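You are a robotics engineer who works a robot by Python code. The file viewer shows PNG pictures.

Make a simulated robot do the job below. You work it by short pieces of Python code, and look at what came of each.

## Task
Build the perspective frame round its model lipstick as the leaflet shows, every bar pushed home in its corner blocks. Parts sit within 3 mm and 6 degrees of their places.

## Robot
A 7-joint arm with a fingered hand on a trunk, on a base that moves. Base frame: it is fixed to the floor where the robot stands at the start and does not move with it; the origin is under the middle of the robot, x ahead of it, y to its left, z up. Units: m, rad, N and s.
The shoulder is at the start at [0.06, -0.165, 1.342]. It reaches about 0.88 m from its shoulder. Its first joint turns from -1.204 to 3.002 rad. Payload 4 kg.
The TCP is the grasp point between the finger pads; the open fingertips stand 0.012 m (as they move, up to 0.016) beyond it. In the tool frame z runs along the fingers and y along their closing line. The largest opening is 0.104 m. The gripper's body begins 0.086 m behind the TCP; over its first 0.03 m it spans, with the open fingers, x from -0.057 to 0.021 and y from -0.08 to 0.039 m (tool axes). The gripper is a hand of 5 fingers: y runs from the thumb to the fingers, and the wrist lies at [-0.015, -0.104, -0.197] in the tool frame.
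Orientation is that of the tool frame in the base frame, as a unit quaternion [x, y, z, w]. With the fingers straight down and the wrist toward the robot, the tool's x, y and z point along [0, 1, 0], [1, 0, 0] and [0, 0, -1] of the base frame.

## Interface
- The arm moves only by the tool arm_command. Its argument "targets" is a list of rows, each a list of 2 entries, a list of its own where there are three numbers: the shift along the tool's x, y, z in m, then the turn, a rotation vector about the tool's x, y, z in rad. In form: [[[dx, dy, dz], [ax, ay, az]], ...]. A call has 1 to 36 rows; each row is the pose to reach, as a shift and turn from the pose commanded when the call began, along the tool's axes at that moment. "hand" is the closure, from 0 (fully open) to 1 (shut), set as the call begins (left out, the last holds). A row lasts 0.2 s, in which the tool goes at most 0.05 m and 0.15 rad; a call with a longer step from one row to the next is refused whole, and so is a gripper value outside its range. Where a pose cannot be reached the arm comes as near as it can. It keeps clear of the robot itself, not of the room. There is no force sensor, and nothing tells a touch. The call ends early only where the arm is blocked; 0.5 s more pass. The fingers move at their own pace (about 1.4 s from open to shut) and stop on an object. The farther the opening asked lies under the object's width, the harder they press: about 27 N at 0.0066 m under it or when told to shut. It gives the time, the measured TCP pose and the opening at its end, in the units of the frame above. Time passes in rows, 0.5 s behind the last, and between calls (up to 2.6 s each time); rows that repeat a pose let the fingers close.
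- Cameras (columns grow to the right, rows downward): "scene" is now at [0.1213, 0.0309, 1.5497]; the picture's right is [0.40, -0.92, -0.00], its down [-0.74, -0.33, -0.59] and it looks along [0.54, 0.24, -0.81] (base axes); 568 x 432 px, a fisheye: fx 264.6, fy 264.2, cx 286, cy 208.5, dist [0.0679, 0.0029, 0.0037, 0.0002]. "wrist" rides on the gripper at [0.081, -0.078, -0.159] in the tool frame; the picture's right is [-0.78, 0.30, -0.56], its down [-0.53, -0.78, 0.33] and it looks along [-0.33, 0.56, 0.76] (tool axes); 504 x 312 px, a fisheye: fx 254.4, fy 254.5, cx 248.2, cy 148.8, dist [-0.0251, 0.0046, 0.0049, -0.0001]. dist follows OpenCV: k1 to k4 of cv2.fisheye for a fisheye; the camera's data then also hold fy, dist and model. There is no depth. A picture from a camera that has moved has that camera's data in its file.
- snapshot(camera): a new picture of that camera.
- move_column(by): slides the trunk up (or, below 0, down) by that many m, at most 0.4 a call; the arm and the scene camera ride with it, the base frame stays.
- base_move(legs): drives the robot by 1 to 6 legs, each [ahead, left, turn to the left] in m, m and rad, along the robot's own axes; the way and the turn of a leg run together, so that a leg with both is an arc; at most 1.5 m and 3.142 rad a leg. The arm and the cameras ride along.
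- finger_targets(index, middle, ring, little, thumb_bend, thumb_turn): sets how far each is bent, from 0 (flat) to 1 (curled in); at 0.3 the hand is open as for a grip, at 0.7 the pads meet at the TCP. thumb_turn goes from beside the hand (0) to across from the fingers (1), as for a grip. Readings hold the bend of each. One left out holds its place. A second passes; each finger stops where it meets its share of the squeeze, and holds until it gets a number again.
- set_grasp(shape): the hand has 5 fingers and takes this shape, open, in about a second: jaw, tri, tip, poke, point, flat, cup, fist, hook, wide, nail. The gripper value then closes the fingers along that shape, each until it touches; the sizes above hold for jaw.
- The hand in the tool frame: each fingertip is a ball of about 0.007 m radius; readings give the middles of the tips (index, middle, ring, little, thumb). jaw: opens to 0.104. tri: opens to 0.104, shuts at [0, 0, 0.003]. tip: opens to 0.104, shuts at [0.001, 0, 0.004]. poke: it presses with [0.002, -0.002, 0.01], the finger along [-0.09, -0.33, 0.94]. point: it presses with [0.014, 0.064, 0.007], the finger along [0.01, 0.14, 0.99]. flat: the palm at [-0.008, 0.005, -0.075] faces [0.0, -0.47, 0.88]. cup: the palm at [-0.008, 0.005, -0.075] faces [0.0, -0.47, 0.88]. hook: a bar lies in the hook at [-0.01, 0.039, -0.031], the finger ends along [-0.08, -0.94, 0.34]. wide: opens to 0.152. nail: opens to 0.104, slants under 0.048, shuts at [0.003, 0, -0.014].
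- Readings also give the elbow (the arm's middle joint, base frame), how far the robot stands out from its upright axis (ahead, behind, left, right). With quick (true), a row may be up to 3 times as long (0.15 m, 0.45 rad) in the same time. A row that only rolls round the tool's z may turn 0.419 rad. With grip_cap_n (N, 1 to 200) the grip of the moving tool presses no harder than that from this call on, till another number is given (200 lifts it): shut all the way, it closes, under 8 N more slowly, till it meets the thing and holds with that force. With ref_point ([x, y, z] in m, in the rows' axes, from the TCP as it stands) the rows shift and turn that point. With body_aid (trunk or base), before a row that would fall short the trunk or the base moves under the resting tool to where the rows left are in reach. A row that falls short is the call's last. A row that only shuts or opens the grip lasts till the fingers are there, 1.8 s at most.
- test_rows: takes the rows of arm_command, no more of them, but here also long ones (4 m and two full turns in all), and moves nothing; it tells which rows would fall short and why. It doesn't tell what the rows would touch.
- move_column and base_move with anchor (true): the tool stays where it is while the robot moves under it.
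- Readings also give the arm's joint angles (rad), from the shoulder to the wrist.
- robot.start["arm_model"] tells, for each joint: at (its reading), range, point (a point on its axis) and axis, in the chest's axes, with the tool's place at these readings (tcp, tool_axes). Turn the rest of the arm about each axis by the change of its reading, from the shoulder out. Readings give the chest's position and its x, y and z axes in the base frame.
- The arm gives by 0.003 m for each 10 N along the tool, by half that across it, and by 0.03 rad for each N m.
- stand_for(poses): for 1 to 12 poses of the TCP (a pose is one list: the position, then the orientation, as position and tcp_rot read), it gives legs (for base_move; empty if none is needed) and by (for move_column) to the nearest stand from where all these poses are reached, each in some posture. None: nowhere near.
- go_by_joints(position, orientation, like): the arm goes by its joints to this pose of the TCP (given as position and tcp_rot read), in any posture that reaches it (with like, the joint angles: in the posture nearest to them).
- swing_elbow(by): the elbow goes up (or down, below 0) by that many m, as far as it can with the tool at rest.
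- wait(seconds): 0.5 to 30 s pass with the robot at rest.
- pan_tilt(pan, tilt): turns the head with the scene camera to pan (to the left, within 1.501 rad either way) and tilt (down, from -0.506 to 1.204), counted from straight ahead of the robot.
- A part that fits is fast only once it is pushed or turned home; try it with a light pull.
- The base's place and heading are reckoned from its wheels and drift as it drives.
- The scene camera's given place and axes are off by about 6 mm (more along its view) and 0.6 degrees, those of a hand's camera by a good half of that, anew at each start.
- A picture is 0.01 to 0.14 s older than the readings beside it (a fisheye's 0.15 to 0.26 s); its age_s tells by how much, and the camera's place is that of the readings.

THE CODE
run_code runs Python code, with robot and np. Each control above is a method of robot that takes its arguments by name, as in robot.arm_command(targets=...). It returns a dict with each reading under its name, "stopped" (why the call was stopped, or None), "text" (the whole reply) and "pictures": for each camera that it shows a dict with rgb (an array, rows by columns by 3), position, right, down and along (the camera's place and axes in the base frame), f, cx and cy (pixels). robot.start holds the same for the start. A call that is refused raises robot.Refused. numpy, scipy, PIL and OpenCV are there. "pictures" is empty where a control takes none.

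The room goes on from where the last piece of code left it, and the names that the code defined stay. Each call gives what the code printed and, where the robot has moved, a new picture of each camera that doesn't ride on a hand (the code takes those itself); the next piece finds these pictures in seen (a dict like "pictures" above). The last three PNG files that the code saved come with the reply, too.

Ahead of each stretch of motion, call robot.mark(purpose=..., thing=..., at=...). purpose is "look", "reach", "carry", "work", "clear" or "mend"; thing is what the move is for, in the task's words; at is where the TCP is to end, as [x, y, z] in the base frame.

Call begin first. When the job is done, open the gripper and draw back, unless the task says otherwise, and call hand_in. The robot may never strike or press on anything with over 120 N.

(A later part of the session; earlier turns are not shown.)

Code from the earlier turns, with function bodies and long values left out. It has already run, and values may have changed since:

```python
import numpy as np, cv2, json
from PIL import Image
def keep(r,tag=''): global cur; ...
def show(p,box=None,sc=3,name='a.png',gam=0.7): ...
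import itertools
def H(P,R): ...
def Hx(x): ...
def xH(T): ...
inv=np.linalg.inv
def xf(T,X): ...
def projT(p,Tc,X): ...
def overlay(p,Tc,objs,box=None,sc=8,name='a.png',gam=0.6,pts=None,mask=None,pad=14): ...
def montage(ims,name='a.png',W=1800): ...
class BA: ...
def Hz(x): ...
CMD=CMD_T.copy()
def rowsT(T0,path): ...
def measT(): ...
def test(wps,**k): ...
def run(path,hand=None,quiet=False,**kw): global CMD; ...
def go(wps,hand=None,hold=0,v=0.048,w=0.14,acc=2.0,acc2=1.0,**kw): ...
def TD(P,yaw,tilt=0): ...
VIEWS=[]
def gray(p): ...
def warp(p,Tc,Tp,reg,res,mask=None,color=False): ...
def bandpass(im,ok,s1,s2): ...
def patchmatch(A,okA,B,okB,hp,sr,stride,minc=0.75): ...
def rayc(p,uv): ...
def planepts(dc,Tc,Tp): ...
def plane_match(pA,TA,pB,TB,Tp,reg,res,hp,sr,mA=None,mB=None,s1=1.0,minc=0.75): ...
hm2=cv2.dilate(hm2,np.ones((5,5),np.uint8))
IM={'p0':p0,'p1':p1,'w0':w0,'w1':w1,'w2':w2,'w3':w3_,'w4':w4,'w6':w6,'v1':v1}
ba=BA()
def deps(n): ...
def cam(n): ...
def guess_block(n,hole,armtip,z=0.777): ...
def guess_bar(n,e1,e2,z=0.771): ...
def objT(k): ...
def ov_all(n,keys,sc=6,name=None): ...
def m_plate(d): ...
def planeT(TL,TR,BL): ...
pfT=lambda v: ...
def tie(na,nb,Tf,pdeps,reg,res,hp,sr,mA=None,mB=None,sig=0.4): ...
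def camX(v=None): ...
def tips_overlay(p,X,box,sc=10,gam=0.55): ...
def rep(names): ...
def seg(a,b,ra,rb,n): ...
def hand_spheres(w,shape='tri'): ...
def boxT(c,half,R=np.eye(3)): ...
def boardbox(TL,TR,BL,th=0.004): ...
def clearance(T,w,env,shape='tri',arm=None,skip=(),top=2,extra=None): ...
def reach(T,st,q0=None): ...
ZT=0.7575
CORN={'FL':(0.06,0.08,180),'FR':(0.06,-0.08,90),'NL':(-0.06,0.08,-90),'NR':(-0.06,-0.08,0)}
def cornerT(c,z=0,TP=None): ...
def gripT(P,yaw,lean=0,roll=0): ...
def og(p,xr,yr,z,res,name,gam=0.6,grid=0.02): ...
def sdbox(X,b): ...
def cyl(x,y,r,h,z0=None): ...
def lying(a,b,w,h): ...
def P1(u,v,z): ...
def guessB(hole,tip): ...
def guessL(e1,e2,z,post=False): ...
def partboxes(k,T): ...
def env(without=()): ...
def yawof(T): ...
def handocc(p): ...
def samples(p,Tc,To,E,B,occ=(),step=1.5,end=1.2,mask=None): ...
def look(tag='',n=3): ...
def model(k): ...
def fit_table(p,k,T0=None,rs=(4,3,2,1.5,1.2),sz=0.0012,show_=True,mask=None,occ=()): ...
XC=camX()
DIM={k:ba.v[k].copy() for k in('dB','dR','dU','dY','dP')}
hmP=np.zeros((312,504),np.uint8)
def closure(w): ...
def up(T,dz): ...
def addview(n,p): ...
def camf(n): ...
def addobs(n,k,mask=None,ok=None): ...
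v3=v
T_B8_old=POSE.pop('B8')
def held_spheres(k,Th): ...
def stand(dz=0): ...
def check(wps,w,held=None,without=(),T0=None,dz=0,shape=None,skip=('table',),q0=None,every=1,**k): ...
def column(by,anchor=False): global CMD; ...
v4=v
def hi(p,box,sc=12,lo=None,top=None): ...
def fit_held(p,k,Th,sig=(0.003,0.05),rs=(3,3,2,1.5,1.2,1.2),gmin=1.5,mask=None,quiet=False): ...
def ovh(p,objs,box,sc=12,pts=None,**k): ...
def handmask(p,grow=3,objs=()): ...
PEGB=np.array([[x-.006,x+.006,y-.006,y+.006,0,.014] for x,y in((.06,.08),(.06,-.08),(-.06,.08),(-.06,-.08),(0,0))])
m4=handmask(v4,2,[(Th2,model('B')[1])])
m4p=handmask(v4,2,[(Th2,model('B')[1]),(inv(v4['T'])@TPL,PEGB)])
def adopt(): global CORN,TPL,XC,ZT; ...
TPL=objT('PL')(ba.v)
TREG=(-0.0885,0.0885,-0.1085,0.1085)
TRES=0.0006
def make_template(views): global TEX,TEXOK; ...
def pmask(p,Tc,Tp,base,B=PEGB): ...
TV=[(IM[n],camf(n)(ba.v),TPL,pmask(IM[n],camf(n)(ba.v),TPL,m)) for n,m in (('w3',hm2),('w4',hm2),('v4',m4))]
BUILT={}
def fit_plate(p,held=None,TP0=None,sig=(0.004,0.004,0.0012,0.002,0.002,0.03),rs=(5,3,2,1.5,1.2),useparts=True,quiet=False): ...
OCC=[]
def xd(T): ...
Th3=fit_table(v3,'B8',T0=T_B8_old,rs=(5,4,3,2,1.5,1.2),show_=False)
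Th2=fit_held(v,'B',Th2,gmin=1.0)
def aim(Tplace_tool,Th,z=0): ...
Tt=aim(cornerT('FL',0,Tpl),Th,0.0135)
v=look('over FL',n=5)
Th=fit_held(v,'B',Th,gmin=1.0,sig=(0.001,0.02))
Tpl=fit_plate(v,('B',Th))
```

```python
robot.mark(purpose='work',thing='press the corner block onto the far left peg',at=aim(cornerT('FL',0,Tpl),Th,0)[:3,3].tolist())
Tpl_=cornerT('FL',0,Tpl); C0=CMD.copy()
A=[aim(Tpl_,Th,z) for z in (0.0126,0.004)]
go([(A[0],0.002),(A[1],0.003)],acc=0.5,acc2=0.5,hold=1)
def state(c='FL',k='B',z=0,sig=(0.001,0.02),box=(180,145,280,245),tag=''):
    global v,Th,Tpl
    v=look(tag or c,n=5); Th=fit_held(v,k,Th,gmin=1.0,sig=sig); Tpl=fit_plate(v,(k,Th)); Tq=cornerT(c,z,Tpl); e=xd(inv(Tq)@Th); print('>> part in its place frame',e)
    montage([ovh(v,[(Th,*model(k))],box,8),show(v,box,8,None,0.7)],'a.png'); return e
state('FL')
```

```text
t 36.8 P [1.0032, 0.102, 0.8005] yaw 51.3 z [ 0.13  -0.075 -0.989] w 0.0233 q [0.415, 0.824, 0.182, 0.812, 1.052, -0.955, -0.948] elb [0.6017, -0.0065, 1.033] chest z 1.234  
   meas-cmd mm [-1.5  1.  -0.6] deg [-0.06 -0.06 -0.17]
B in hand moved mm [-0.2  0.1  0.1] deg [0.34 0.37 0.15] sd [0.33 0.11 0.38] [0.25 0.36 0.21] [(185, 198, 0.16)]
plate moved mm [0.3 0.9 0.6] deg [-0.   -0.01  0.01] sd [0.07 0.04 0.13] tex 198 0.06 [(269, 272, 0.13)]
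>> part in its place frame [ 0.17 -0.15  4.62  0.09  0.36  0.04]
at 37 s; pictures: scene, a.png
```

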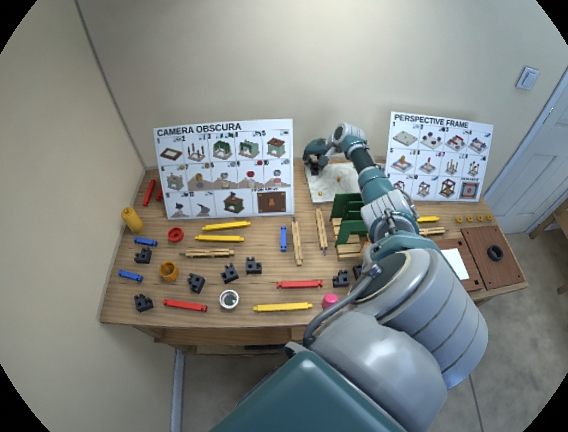

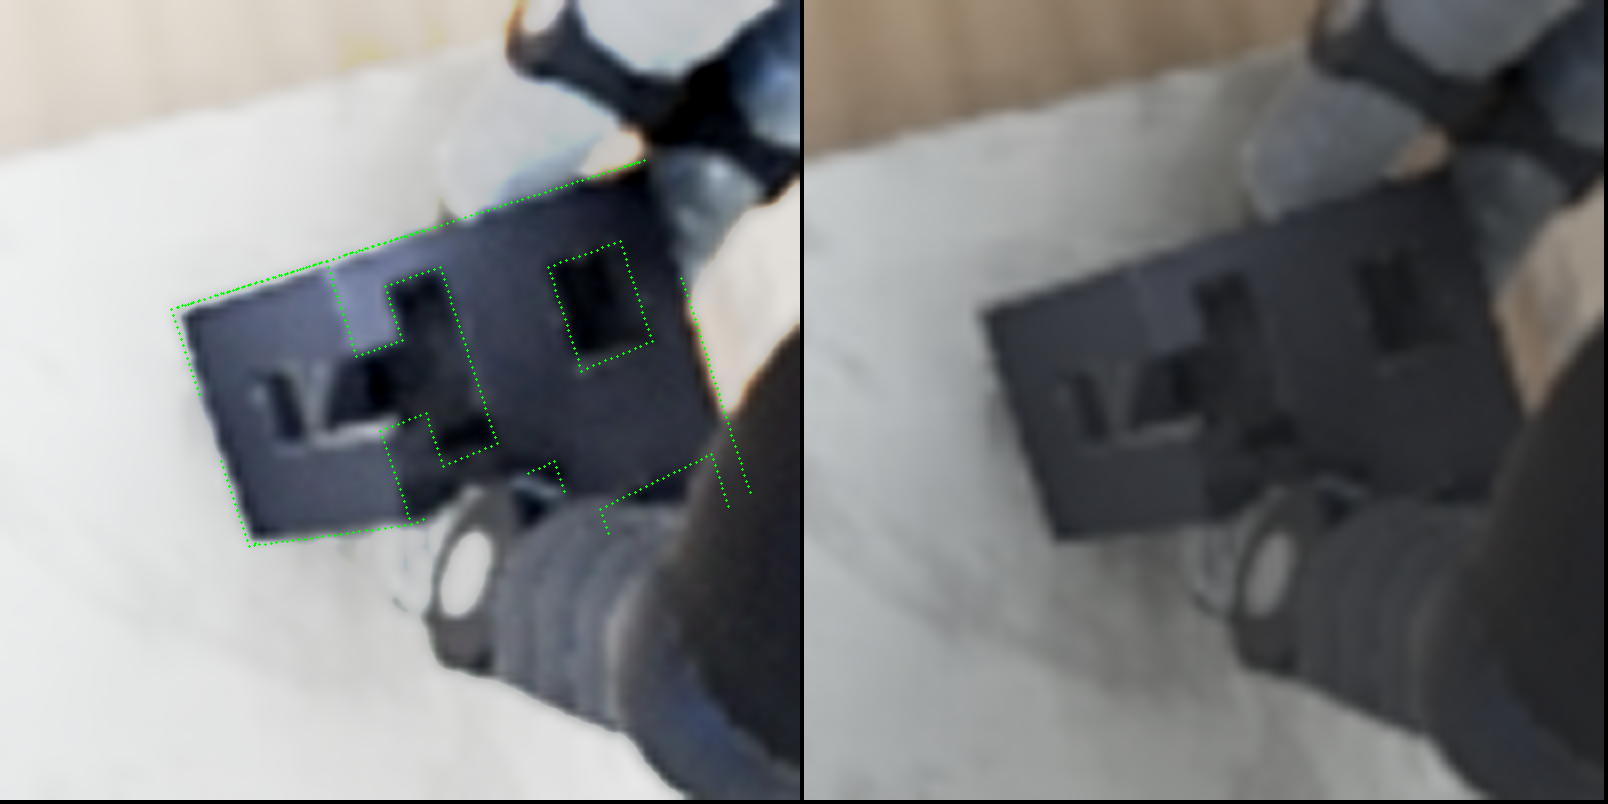

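```python
Tt=up(CMD,-0.0046-0.003)
go([Tt],v=0.003,acc=0.5,acc2=0.5,hold=1); print(cur['fingertips'])
state('FL',sig=(0.002,0.03))
```

```text
t 37.9 P [1.0015, 0.1004, 0.798] yaw 51.3 z [ 0.13  -0.075 -0.989] w 0.0233 q [0.428, 0.817, 0.18, 0.785, 1.054, -0.944, -0.965] elb [0.6018, -0.0023, 1.0291] chest z 1.2338  
   meas-cmd mm [-3.2 -0.6  4.5] deg [-0.06 -0.06 -0.17]
[[0.0088, 0.0196, 0.0025], [-0.0097, 0.019, 0.0031], [-0.0259, -0.0046, -0.0657], [-0.0367, -0.005, -0.0709], [-0.0008, -0.018, 0.0018]]
B in hand moved mm [-0.1  0.3 -0. ] deg [ 0.18 -0.81  0.36] sd [0.38 0.13 0.43] [0.27 0.37 0.25] [(184, 192, 0.2)]
plate moved mm [-1.2  0.2  1. ] deg [ 0.   -0.    0.03] sd [0.07 0.04 0.12] tex 194 0.07 [(275, 276, 0.16)]
>> part in its place frame [-0.08  0.39  0.41  0.24 -0.43  0.32]
at 38 s; pictures: scene, a.png
```

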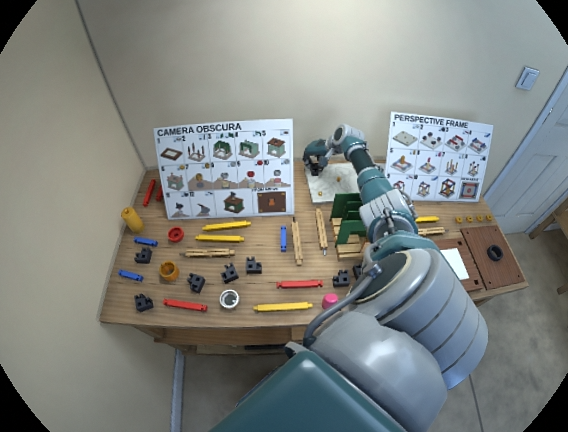

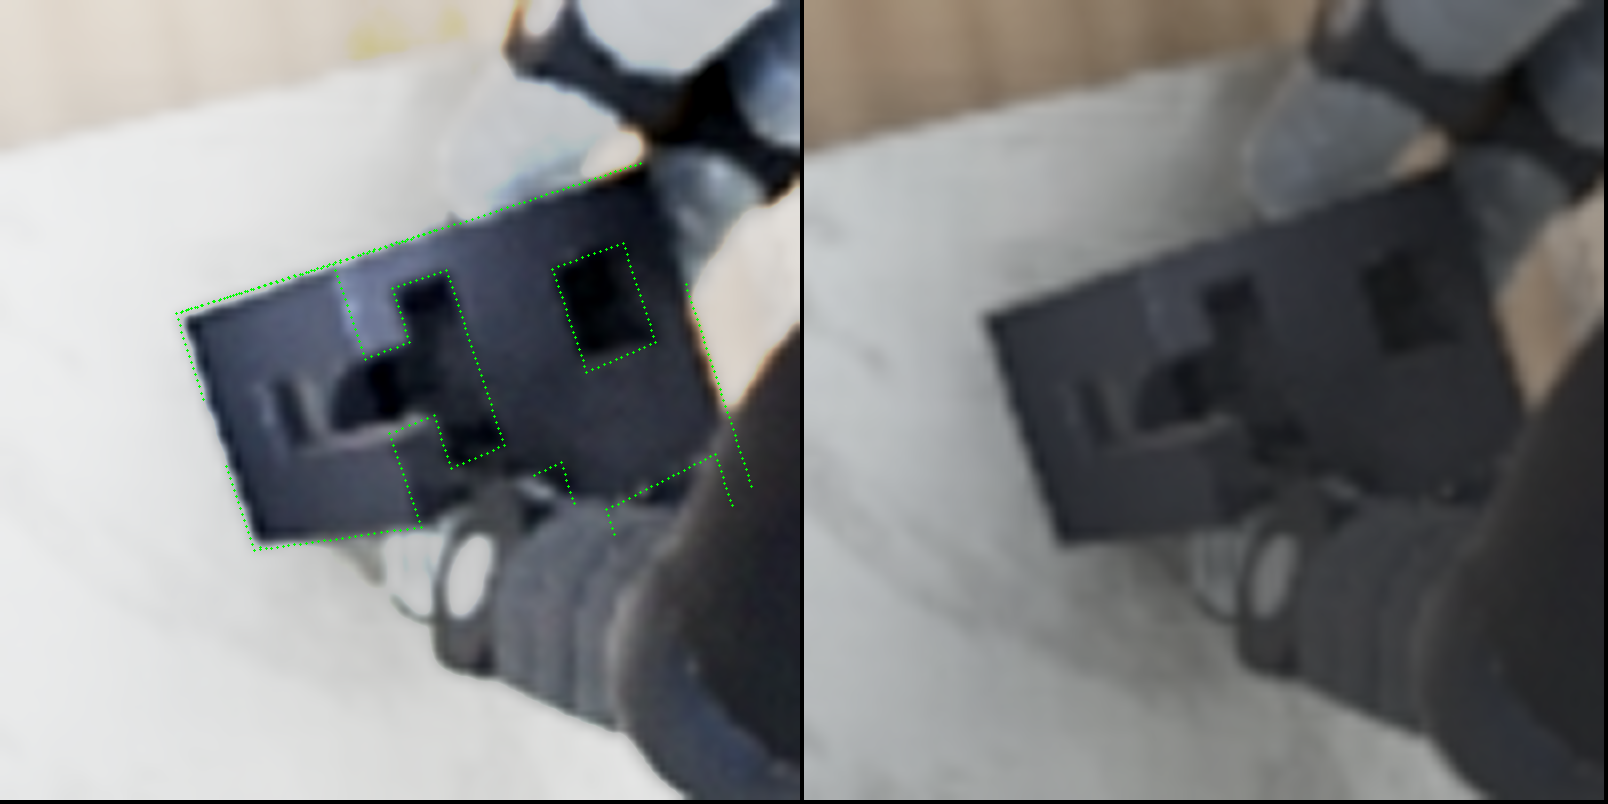

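```python
v_press=v
go([up(CMD,0.0058)],v=0.004,acc=0.5,acc2=0.5,hold=1); print(cur['fingertips'])
state('FL',sig=(0.002,0.03))
print('hand rose by',((inv(v['TP'])@v['T'])[:3,3]-(inv(v_press['TP'])@v_press['T'])[:3,3]).round(4))
```

```text
t 39.0 P [1.0035, 0.1014, 0.7974] yaw 51.3 z [ 0.128 -0.075 -0.989] w 0.0233 q [0.417, 0.82, 0.182, 0.805, 1.051, -0.951, -0.953] elb [0.6006, -0.0035, 1.0338] chest z 1.2327  
   meas-cmd mm [-1.2  0.4 -1.9] deg [-0.03  0.06 -0.13]
[[0.0072, 0.0196, 0.0033], [-0.0101, 0.0194, 0.0037], [-0.0259, -0.0046, -0.0657], [-0.0367, -0.005, -0.0709], [-0.0008, -0.018, 0.0018]]
B in hand moved mm [-0.1  0.  -0.1] deg [ 0.08  0.52 -0.1 ] sd [0.39 0.14 0.43] [0.28 0.36 0.26] [(186, 191, 0.21)]
plate moved mm [0.5 0.4 0.8] deg [0.   0.02 0.05] sd [0.07 0.04 0.12] tex 195 0.07 [(275, 276, 0.15)]
>> part in its place frame [-0.06  0.39  0.71  0.34 -0.05  0.28]
hand rose by [-0.0001  0.      0.0004]
at 39 s; pictures: scene, a.png
```

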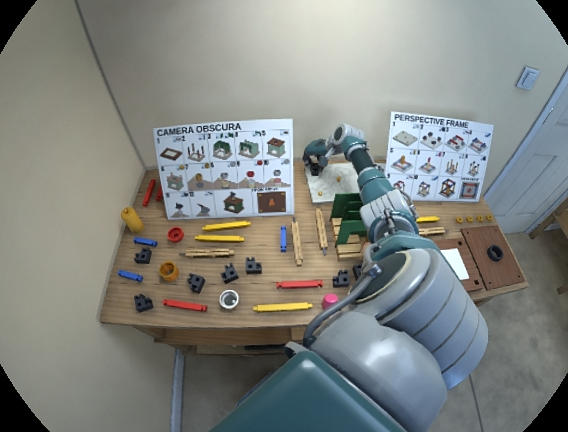

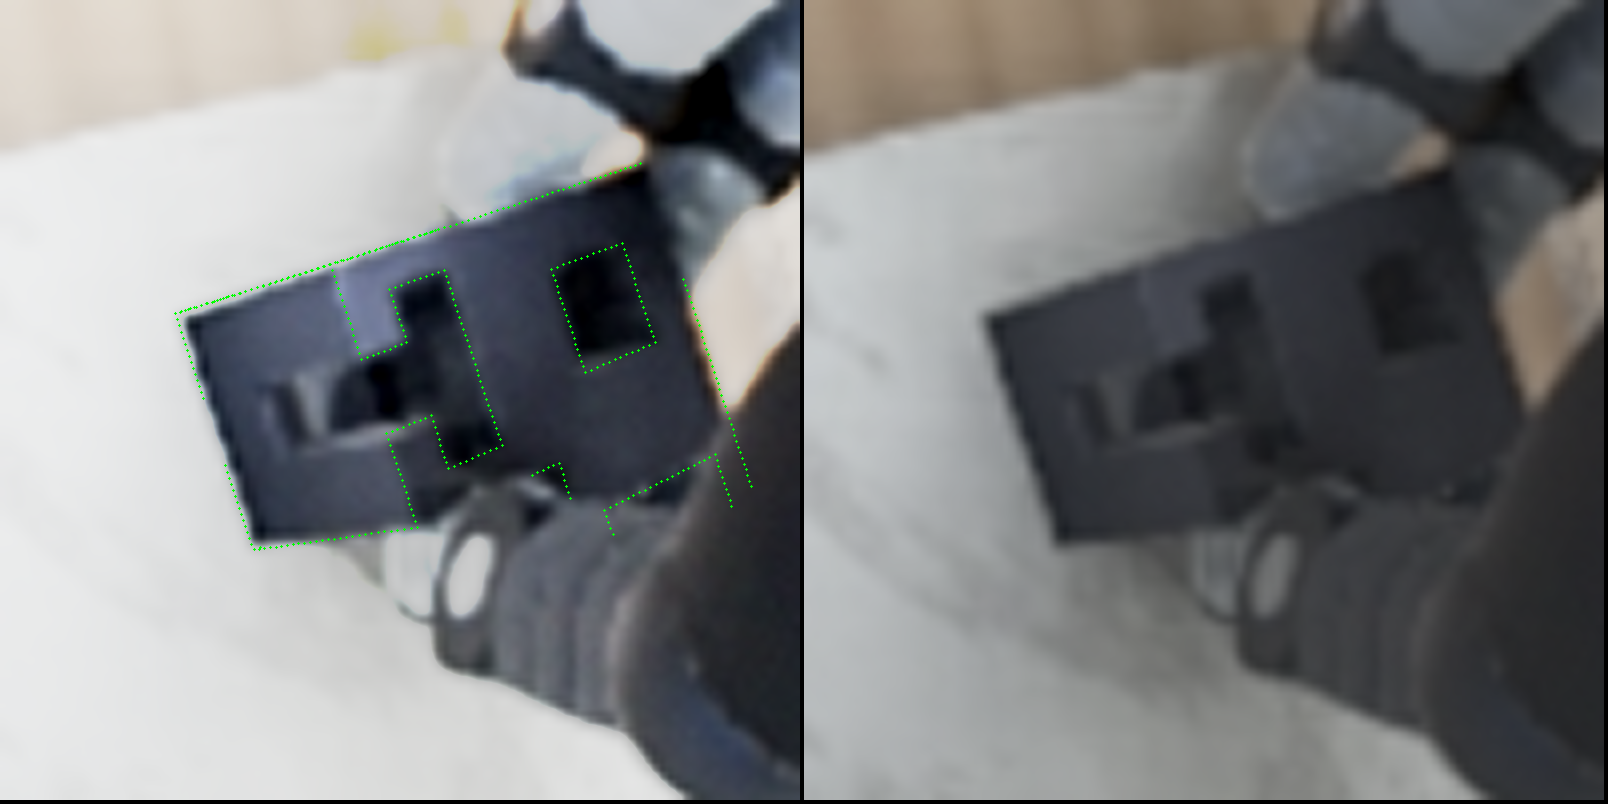

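```python
go([up(CMD,0.002)],v=0.004,acc=0.5,acc2=0.5,hold=1); print(cur['fingertips'])
state('FL',sig=(0.002,0.03))
print('hand rose by',((inv(v['TP'])@v['T'])[:3,3]-(inv(v_press['TP'])@v_press['T'])[:3,3]).round(4))
def imshift(a,b,box):
    A=gray(a)[box[1]:box[3],box[0]:box[2]];B=gray(b)[box[1]:box[3],box[0]:box[2]]; M=np.eye(2,3,dtype=np.float32); cc,M=cv2.findTransformECC(A,B,M,cv2.MOTION_TRANSLATION); return M[:,2].round(2)
print('plate',imshift(v_press,v,(70,205,180,290)),'table',imshift(v_press,v,(100,60,200,130)))
```

```text
t 39.6 P [1.002, 0.1013, 0.7996] yaw 51.4 z [ 0.132 -0.076 -0.988] w 0.0233 q [0.419, 0.822, 0.182, 0.805, 1.051, -0.955, -0.951] elb [0.598, -0.0079, 1.0306] chest z 1.2336  
   meas-cmd mm [-2.7  0.3 -1.7] deg [-0.11 -0.16 -0.02]
[[0.0072, 0.0196, 0.0033], [-0.01, 0.0194, 0.0036], [-0.0259, -0.0046, -0.0657], [-0.0367, -0.005, -0.0709], [-0.0008, -0.018, 0.0018]]
B in hand moved mm [ 0.1  0.2 -0. ] deg [0.16 0.32 0.08] sd [0.38 0.13 0.42] [0.27 0.37 0.23] [(191, 194, 0.17)]
plate moved mm [0.2 0.7 0.8] deg [-0.03 -0.02  0.12] sd [0.07 0.04 0.13] tex 194 0.06 [(273, 274, 0.14)]
>> part in its place frame [-0.05  0.38  2.69  0.5   0.34  0.4 ]
hand rose by [-0.0001  0.0002  0.0024]
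plate [-0.48 -0.14] table [-0.86  1.3 ]
at 40 s; pictures: scene, a.png
```

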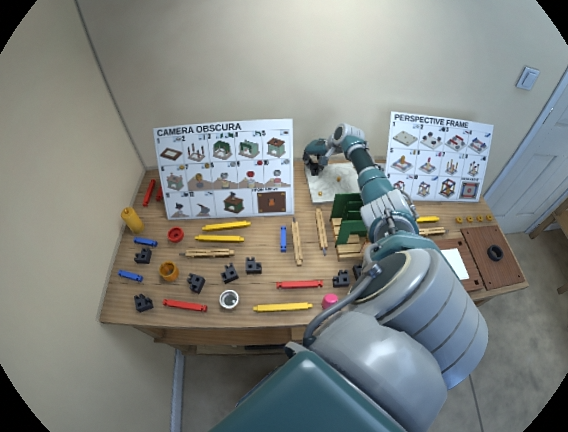

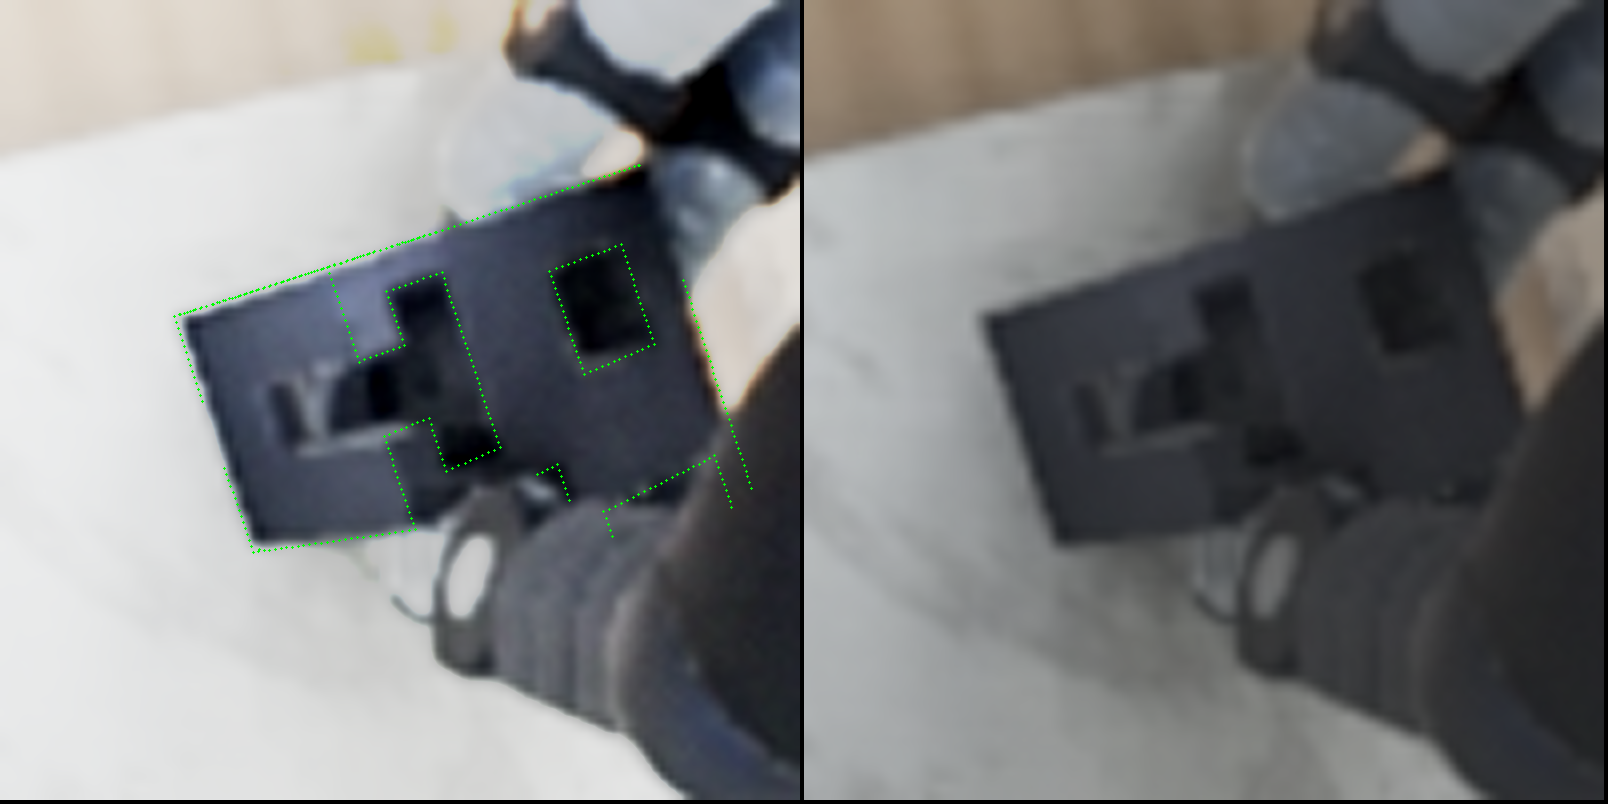

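```python
robot.mark(purpose='work',thing='press the corner block home again',at=aim(cornerT('FL',0,Tpl),Th,0)[:3,3].tolist())
go([up(CMD,0.0115)],v=0.006,acc=0.5,acc2=0.5,hold=1); e=state('FL')
```

```text
t 40.5 P [1.0026, 0.0991, 0.8128] yaw 51.4 z [ 0.132 -0.076 -0.988] w 0.0233 q [0.41, 0.836, 0.183, 0.843, 1.047, -0.979, -0.92] elb [0.6035, -0.014, 1.0336] chest z 1.2332  
   meas-cmd mm [-2.1 -1.9 -0. ] deg [-0.11 -0.16 -0.02]
B in hand moved mm [ 0.2 -0.  -0. ] deg [-0.34 -0.35  0.06] sd [0.34 0.12 0.39] [0.26 0.36 0.23] [(185, 195, 0.2)]
plate moved mm [-0.3 -0.7  3.1] deg [-0.03 -0.03  0.06] sd [0.07 0.04 0.14] tex 219 0.06 [(269, 271, 0.11)]
>> part in its place frame [ 0.33  0.33 13.65  0.22 -0.07  0.51]
at 41 s; pictures: scene, a.png
```

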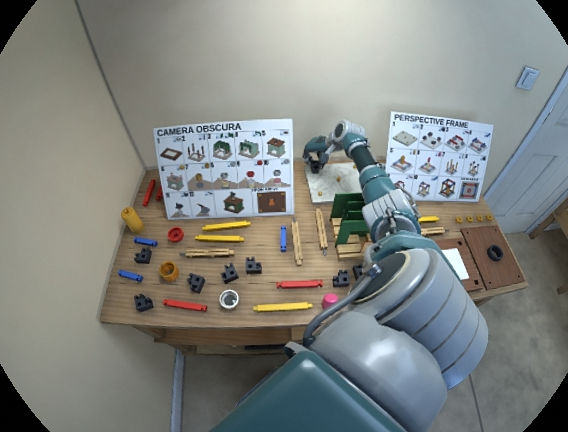

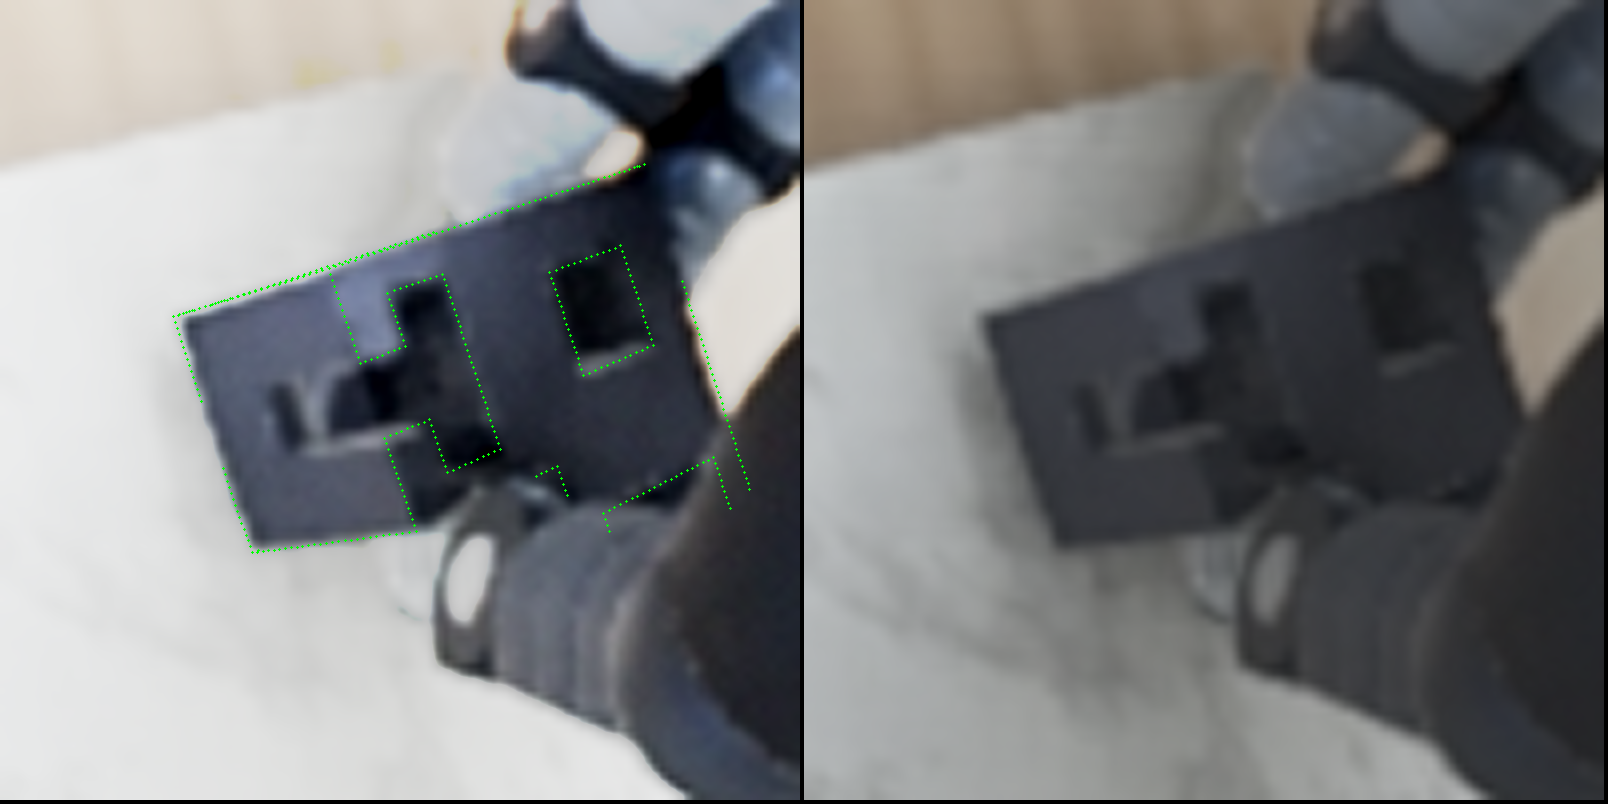

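```python
Tpl_=cornerT('FL',0,Tpl)@H([0.0001,0.0001,0],np.eye(3))
A=[aim(Tpl_,Th,z) for z in (0.0125,-0.0085)]
go([(A[0],0.003),(A[1],0.004)],acc=0.5,acc2=0.5,hold=1); print(cur['fingertips'])
e=state('FL',sig=(0.002,0.03)); v_press=v
```

```text
t 42.3 P [1.0022, 0.1008, 0.7956] yaw 50.8 z [ 0.132 -0.075 -0.988] w 0.0234 q [0.435, 0.815, 0.176, 0.775, 1.049, -0.939, -0.963] elb [0.6025, -0.0023, 1.0316] chest z 1.2339  
   meas-cmd mm [-2.6 -0.5  5. ] deg [-0.19 -0.18 -0.12]
[[0.0072, 0.0196, 0.0033], [-0.01, 0.0194, 0.0036], [-0.0259, -0.0046, -0.0657], [-0.0367, -0.005, -0.0709], [-0.0008, -0.018, 0.0018]]
B in hand moved mm [ 0.2 -0.1  0.8] deg [ 0.2  -0.38  0.28] sd [0.38 0.12 0.42] [0.27 0.36 0.21] [(187, 196, 0.21)]
plate moved mm [-0.2 -0.7 -0.3] deg [-0.03 -0.    0.06] sd [0.07 0.04 0.13] tex 192 0.07 [(272, 273, 0.16)]
>> part in its place frame [ 0.12  0.32  0.83  0.28 -0.23  0.2 ]
at 42 s; pictures: scene, a.png
```

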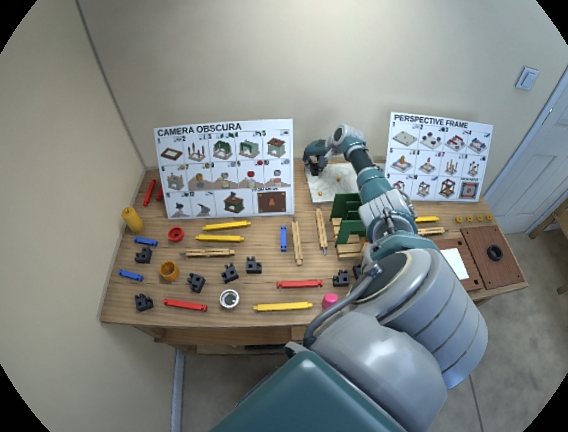

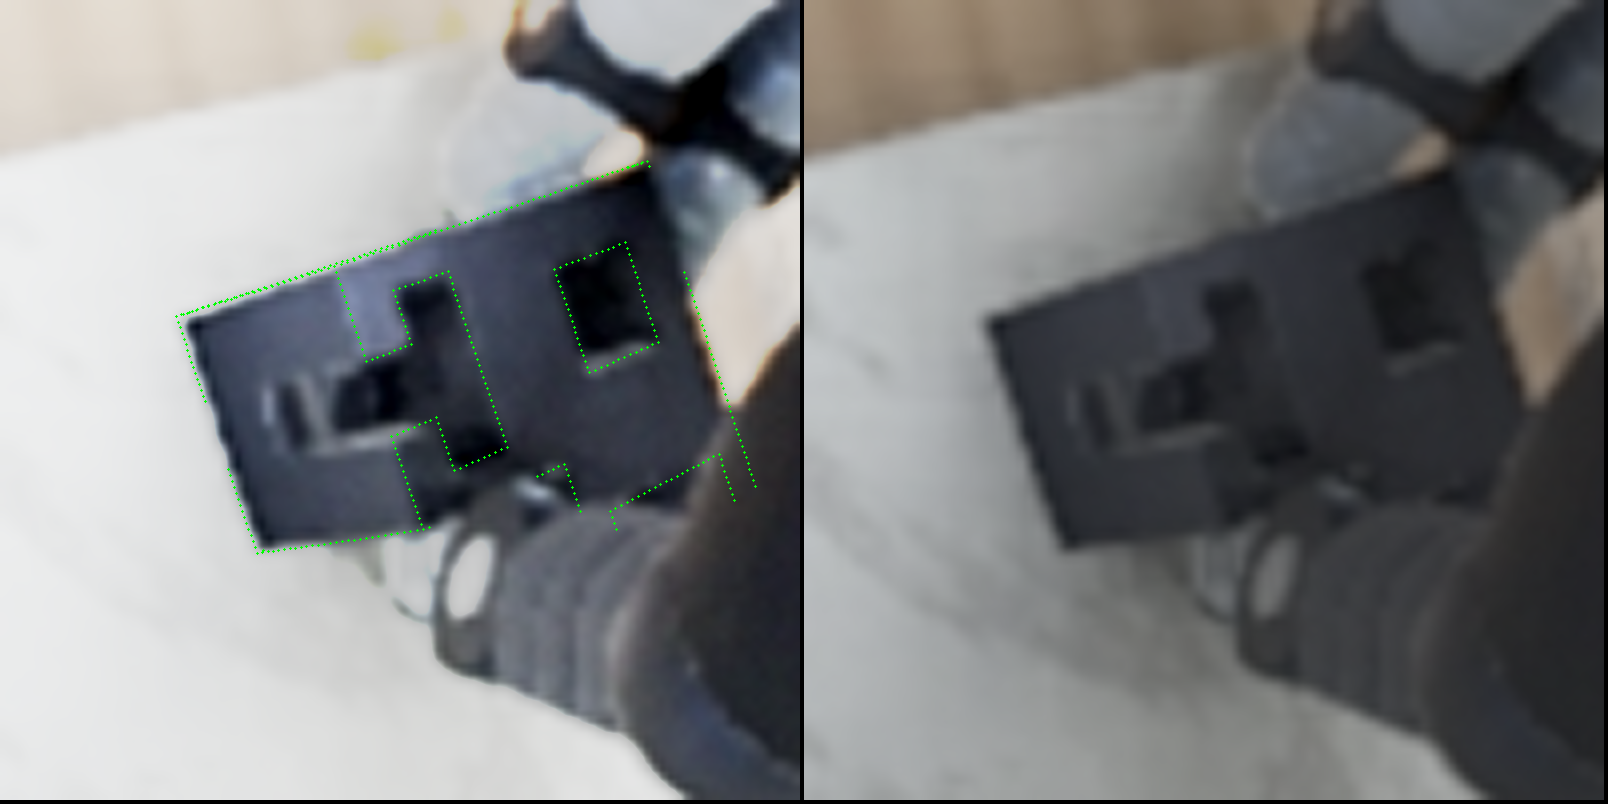

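```python
print(CMD[2,3])
go([up(CMD,0.8015-CMD[2,3])],v=0.005,acc=0.5,acc2=0.5,hold=1); print(cur['fingertips'])
e=state('FL',sig=(0.002,0.03))
print('hand rose by',((inv(v['TP'])@v['T'])[:3,3]-(inv(v_press['TP'])@v_press['T'])[:3,3]).round(4))
print('plate',imshift(v_press,v,(70,205,180,290)),'table',imshift(v_press,v,(100,60,200,130)))
```

```text
0.7906382550447811
t 43.4 P [1.002, 0.1005, 0.8011] yaw 51.0 z [ 0.126 -0.074 -0.989] w 0.0236 q [0.419, 0.822, 0.18, 0.808, 1.044, -0.955, -0.937] elb [0.6036, -0.0106, 1.0353] chest z 1.2332  
   meas-cmd mm [-2.8 -0.8 -0.4] deg [-0.19  0.19  0.01]
[[0.0072, 0.0196, 0.0033], [-0.01, 0.0194, 0.0036], [-0.0259, -0.0046, -0.0657], [-0.0367, -0.005, -0.0709], [-0.0008, -0.018, 0.0018]]
B in hand moved mm [-0.2  0.1 -0.5] deg [0.1  0.69 0.13] sd [0.39 0.13 0.42] [0.28 0.4  0.23] [(189, 196, 0.21)]
plate moved mm [-0.5  0.5  2.9] deg [0.02 0.02 0.08] sd [0.07 0.04 0.13] tex 196 0.07 [(273, 275, 0.16)]
>> part in its place frame [0.   0.32 2.45 0.42 0.11 0.4 ]
hand rose by [0.0001 0.0001 0.0022]
plate [-0.58 -0.18] table [-0.62  1.07]
at 43 s; pictures: scene, a.png
```

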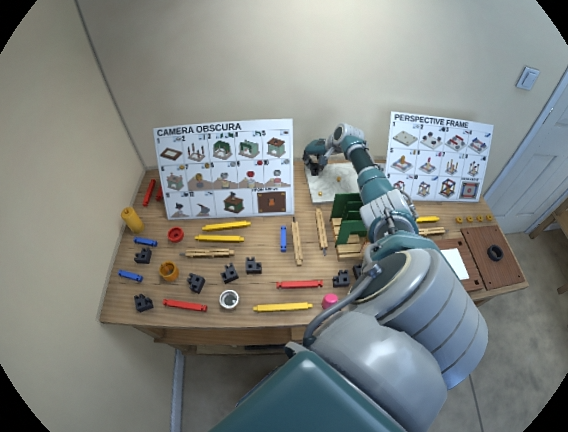

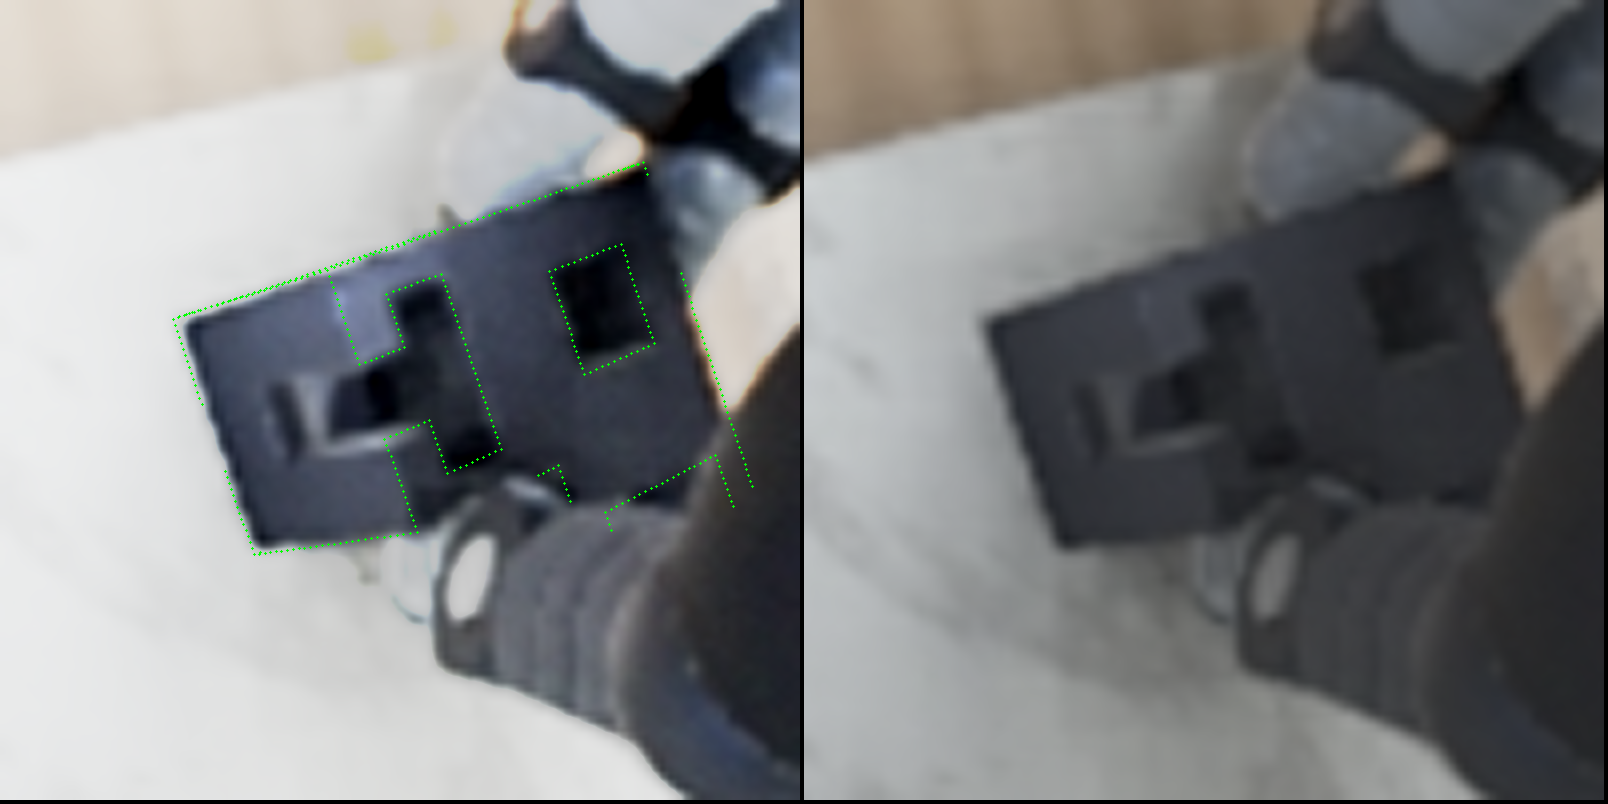

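```python
C1=CMD.copy()
def atz(z): T=C1.copy(); T[2,3]=z; return T
go([atz(0.8135)],v=0.006,acc=0.5,acc2=0.5)
go([atz(0.7875)],v=0.004,acc=0.5,acc2=0.5,hold=1); print(cur['fingertips'])
e=state('FL',sig=(0.002,0.03)); v_press=v
```

```text
t 44.3 P [1.0033, 0.0994, 0.8138] yaw 51.0 z [ 0.125 -0.076 -0.989] w 0.0236 q [0.408, 0.836, 0.183, 0.85, 1.04, -0.979, -0.904] elb [0.6021, -0.01, 1.0301] chest z 1.2333  
   meas-cmd mm [-1.5 -1.9  0.3] deg [-0.3   0.23  0.01]
t 46.2 P [1.0036, 0.1021, 0.7965] yaw 50.9 z [ 0.133 -0.073 -0.988] w 0.0235 q [0.447, 0.813, 0.175, 0.759, 1.047, -0.935, -0.972] elb [0.6039, -0.0008, 1.0325] chest z 1.2336  
   meas-cmd mm [-1.2  0.8  9. ] deg [-0.08 -0.22 -0.11]
[[0.0072, 0.0196, 0.0033], [-0.0106, 0.0173, 0.0036], [-0.0259, -0.0046, -0.0657], [-0.0367, -0.005, -0.0709], [-0.0003, -0.0183, 0.0031]]
B in hand moved mm [ 0.4 -0.2  0.1] deg [-0.52 -0.79 -1.02] sd [0.37 0.13 0.41] [0.27 0.36 0.23] [(188, 195, 0.19)]
plate moved mm [0.4 1.1 0.3] deg [ 0.01 -0.02  0.08] sd [0.07 0.04 0.12] tex 193 0.07 [(275, 277, 0.12)]
>> part in its place frame [-0.53  0.13  0.59 -0.18 -0.22 -0.72]
at 46 s; pictures: scene, a.png
```

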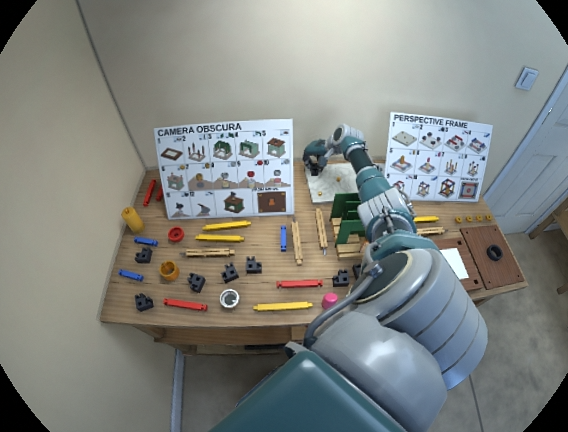

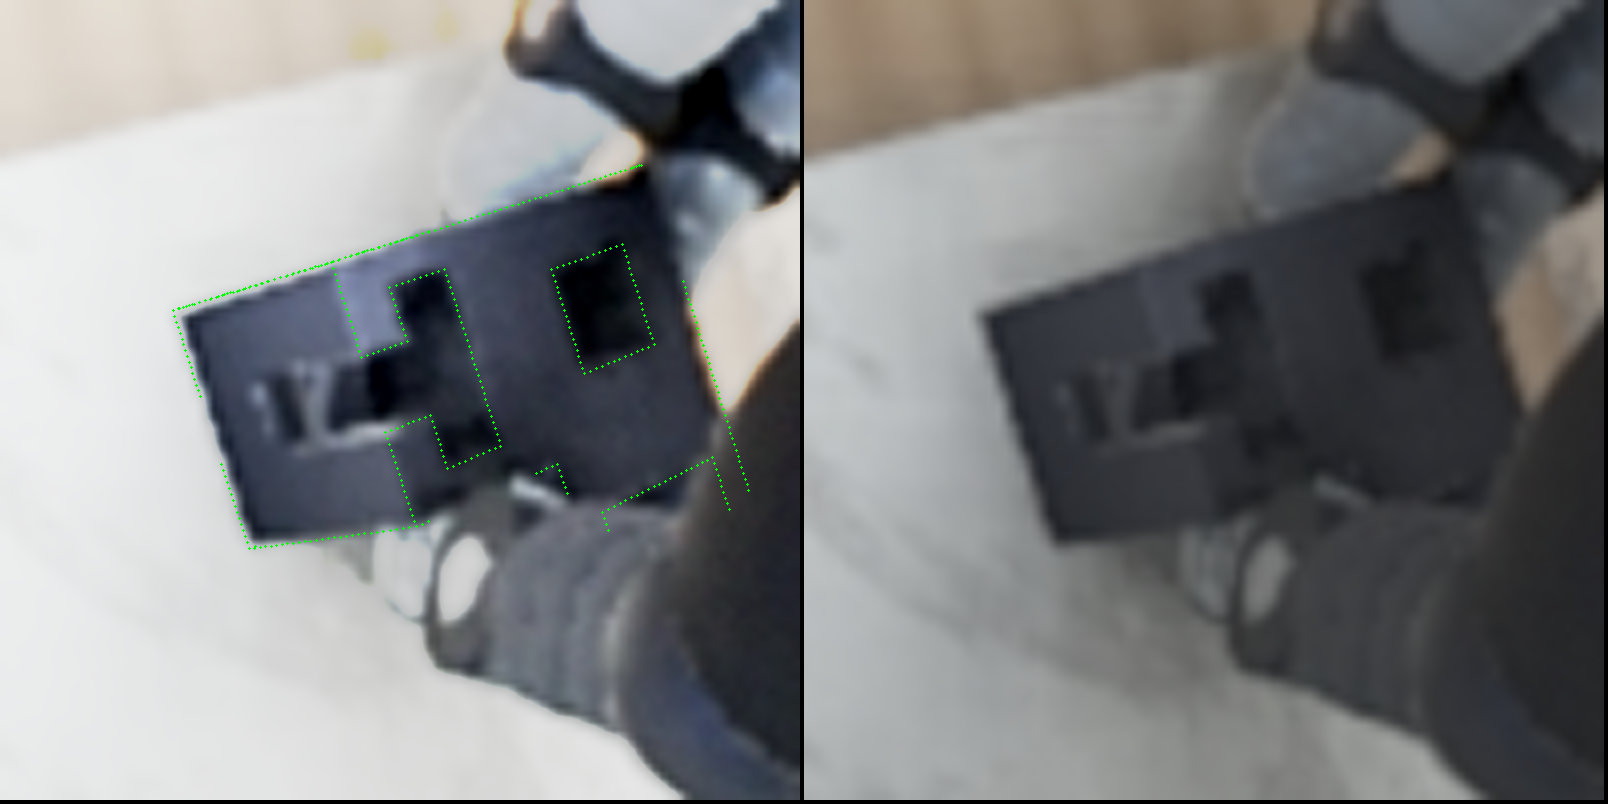

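```python
go([atz(0.8004)],v=0.005,acc=0.5,acc2=0.5,hold=1); print(cur['fingertips'])
e=state('FL',sig=(0.002,0.03))
print('hand rose by',((inv(v['TP'])@v['T'])[:3,3]-(inv(v_press['TP'])@v_press['T'])[:3,3]).round(4))
print('plate',imshift(v_press,v,(70,205,180,290)),'table',imshift(v_press,v,(100,60,200,130)))
for p in VIEWS[-10:]:
    if 'TP' in p: print(p['k'],round(p['cmd'][2,3],4),((inv(p['TP'])@p['T'])[:3,3]*1000).round(2))
```

```text
t 47.6 P [1.003, 0.1008, 0.7998] yaw 50.8 z [ 0.13  -0.074 -0.989] w 0.0236 q [0.424, 0.82, 0.18, 0.799, 1.045, -0.953, -0.944] elb [0.6001, -0.0078, 1.0299] chest z 1.2335  
   meas-cmd mm [-1.8 -0.5 -0.6] deg [-0.15 -0.07 -0.12]
[[0.0077, 0.0189, 0.0035], [-0.0106, 0.0173, 0.0036], [-0.0259, -0.0046, -0.0657], [-0.0367, -0.005, -0.0709], [-0.0009, -0.0187, 0.0032]]
B in hand moved mm [0.3 0.2 0.1] deg [-0.34  0.35 -0.02] sd [0.38 0.12 0.41] [0.27 0.37 0.23] [(188, 196, 0.18)]
plate moved mm [-0.  -0.3  0. ] deg [-0.02 -0.04 -0.05] sd [0.07 0.04 0.13] tex 199 0.07 [(275, 275, 0.16)]
>> part in its place frame [ 0.24  0.29  3.62 -0.46 -0.21 -0.59]
hand rose by [-0.0004  0.0001  0.003 ]
plate [-0.33 -0.8 ] table [-0.71  1.47]
6 0.8099 [55.78 75.57 32.32]
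7 0.8011 [54.57 75.76 23.97]
8 0.7935 [54.67 75.55 19.8 ]
9 0.7993 [54.55 75.59 20.18]
10 0.8013 [54.59 75.76 22.16]
11 0.8128 [54.47 75.78 33.16]
12 0.7906 [54.81 75.72 19.47]
13 0.8015 [54.87 75.81 21.64]
14 0.7875 [55.61 75.73 19.62]
15 0.8004 [55.25 75.79 22.58]
at 48 s; pictures: scene, a.png
```

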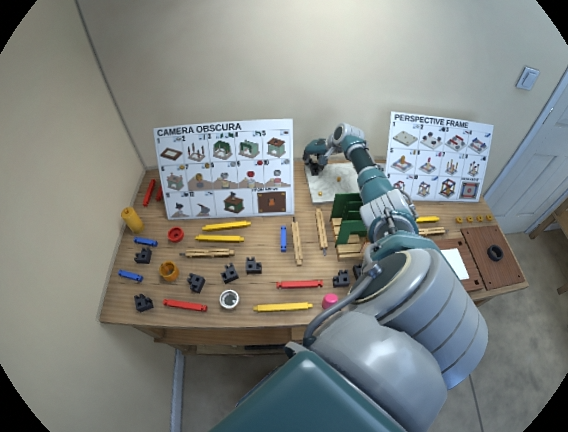

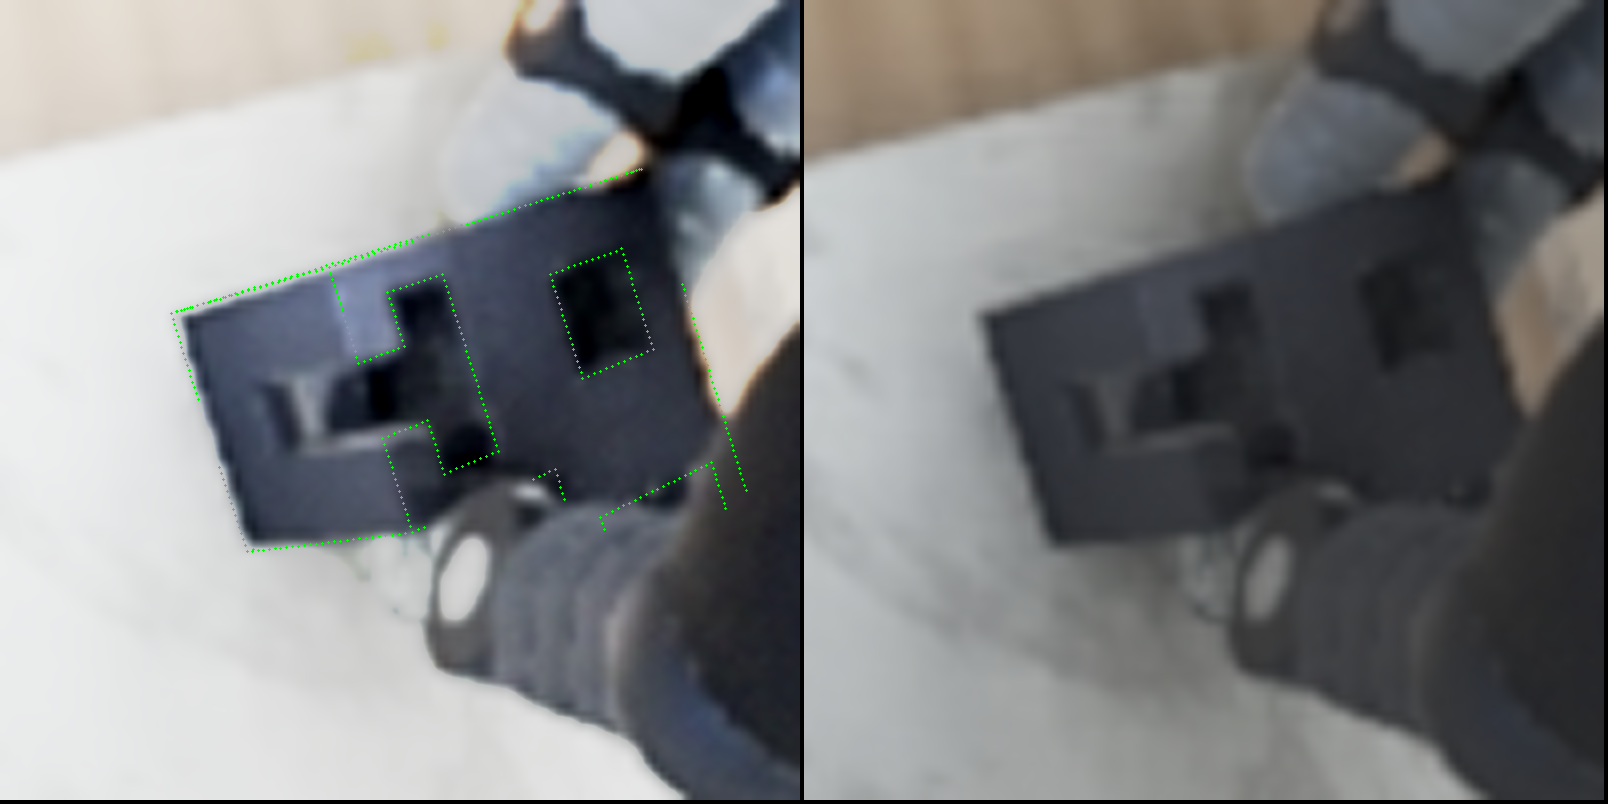

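```python
go([atz(0.812)],v=0.007,acc=0.5,acc2=0.5)
go([atz(0.7915)],v=0.005,acc=0.5,acc2=0.5,hold=1)
e=state('FL',sig=(0.002,0.03))
```

```text
t 48.6 P [1.0025, 0.1004, 0.8112] yaw 50.8 z [ 0.126 -0.075 -0.989] w 0.0236 q [0.408, 0.834, 0.185, 0.843, 1.04, -0.976, -0.909] elb [0.6004, -0.01, 1.0345] chest z 1.2336  
   meas-cmd mm [-2.3 -0.9 -0.8] deg [-0.19  0.18 -0.13]
t 50.0 P [1.0038, 0.1015, 0.7959] yaw 50.8 z [ 0.128 -0.075 -0.989] w 0.0238 q [0.438, 0.815, 0.176, 0.773, 1.045, -0.941, -0.962] elb [0.6047, -0.0025, 1.0328] chest z 1.2331  
   meas-cmd mm [-1.   0.2  4.4] deg [-0.22  0.07 -0.13]
B in hand moved mm [-0.5  0.2 -0.1] deg [ 0.73 -0.12  0.65] sd [0.38 0.13 0.42] [0.27 0.38 0.25] [(184, 190, 0.17)]
plate moved mm [ 0.2 -0.2 -0.5] deg [ 0.03  0.07 -0.01] sd [0.07 0.04 0.13] tex 192 0.05 [(274, 275, 0.17)]
>> part in its place frame [ 0.04  0.28  0.66  0.29 -0.25  0.01]
at 50 s; pictures: scene, a.png
```

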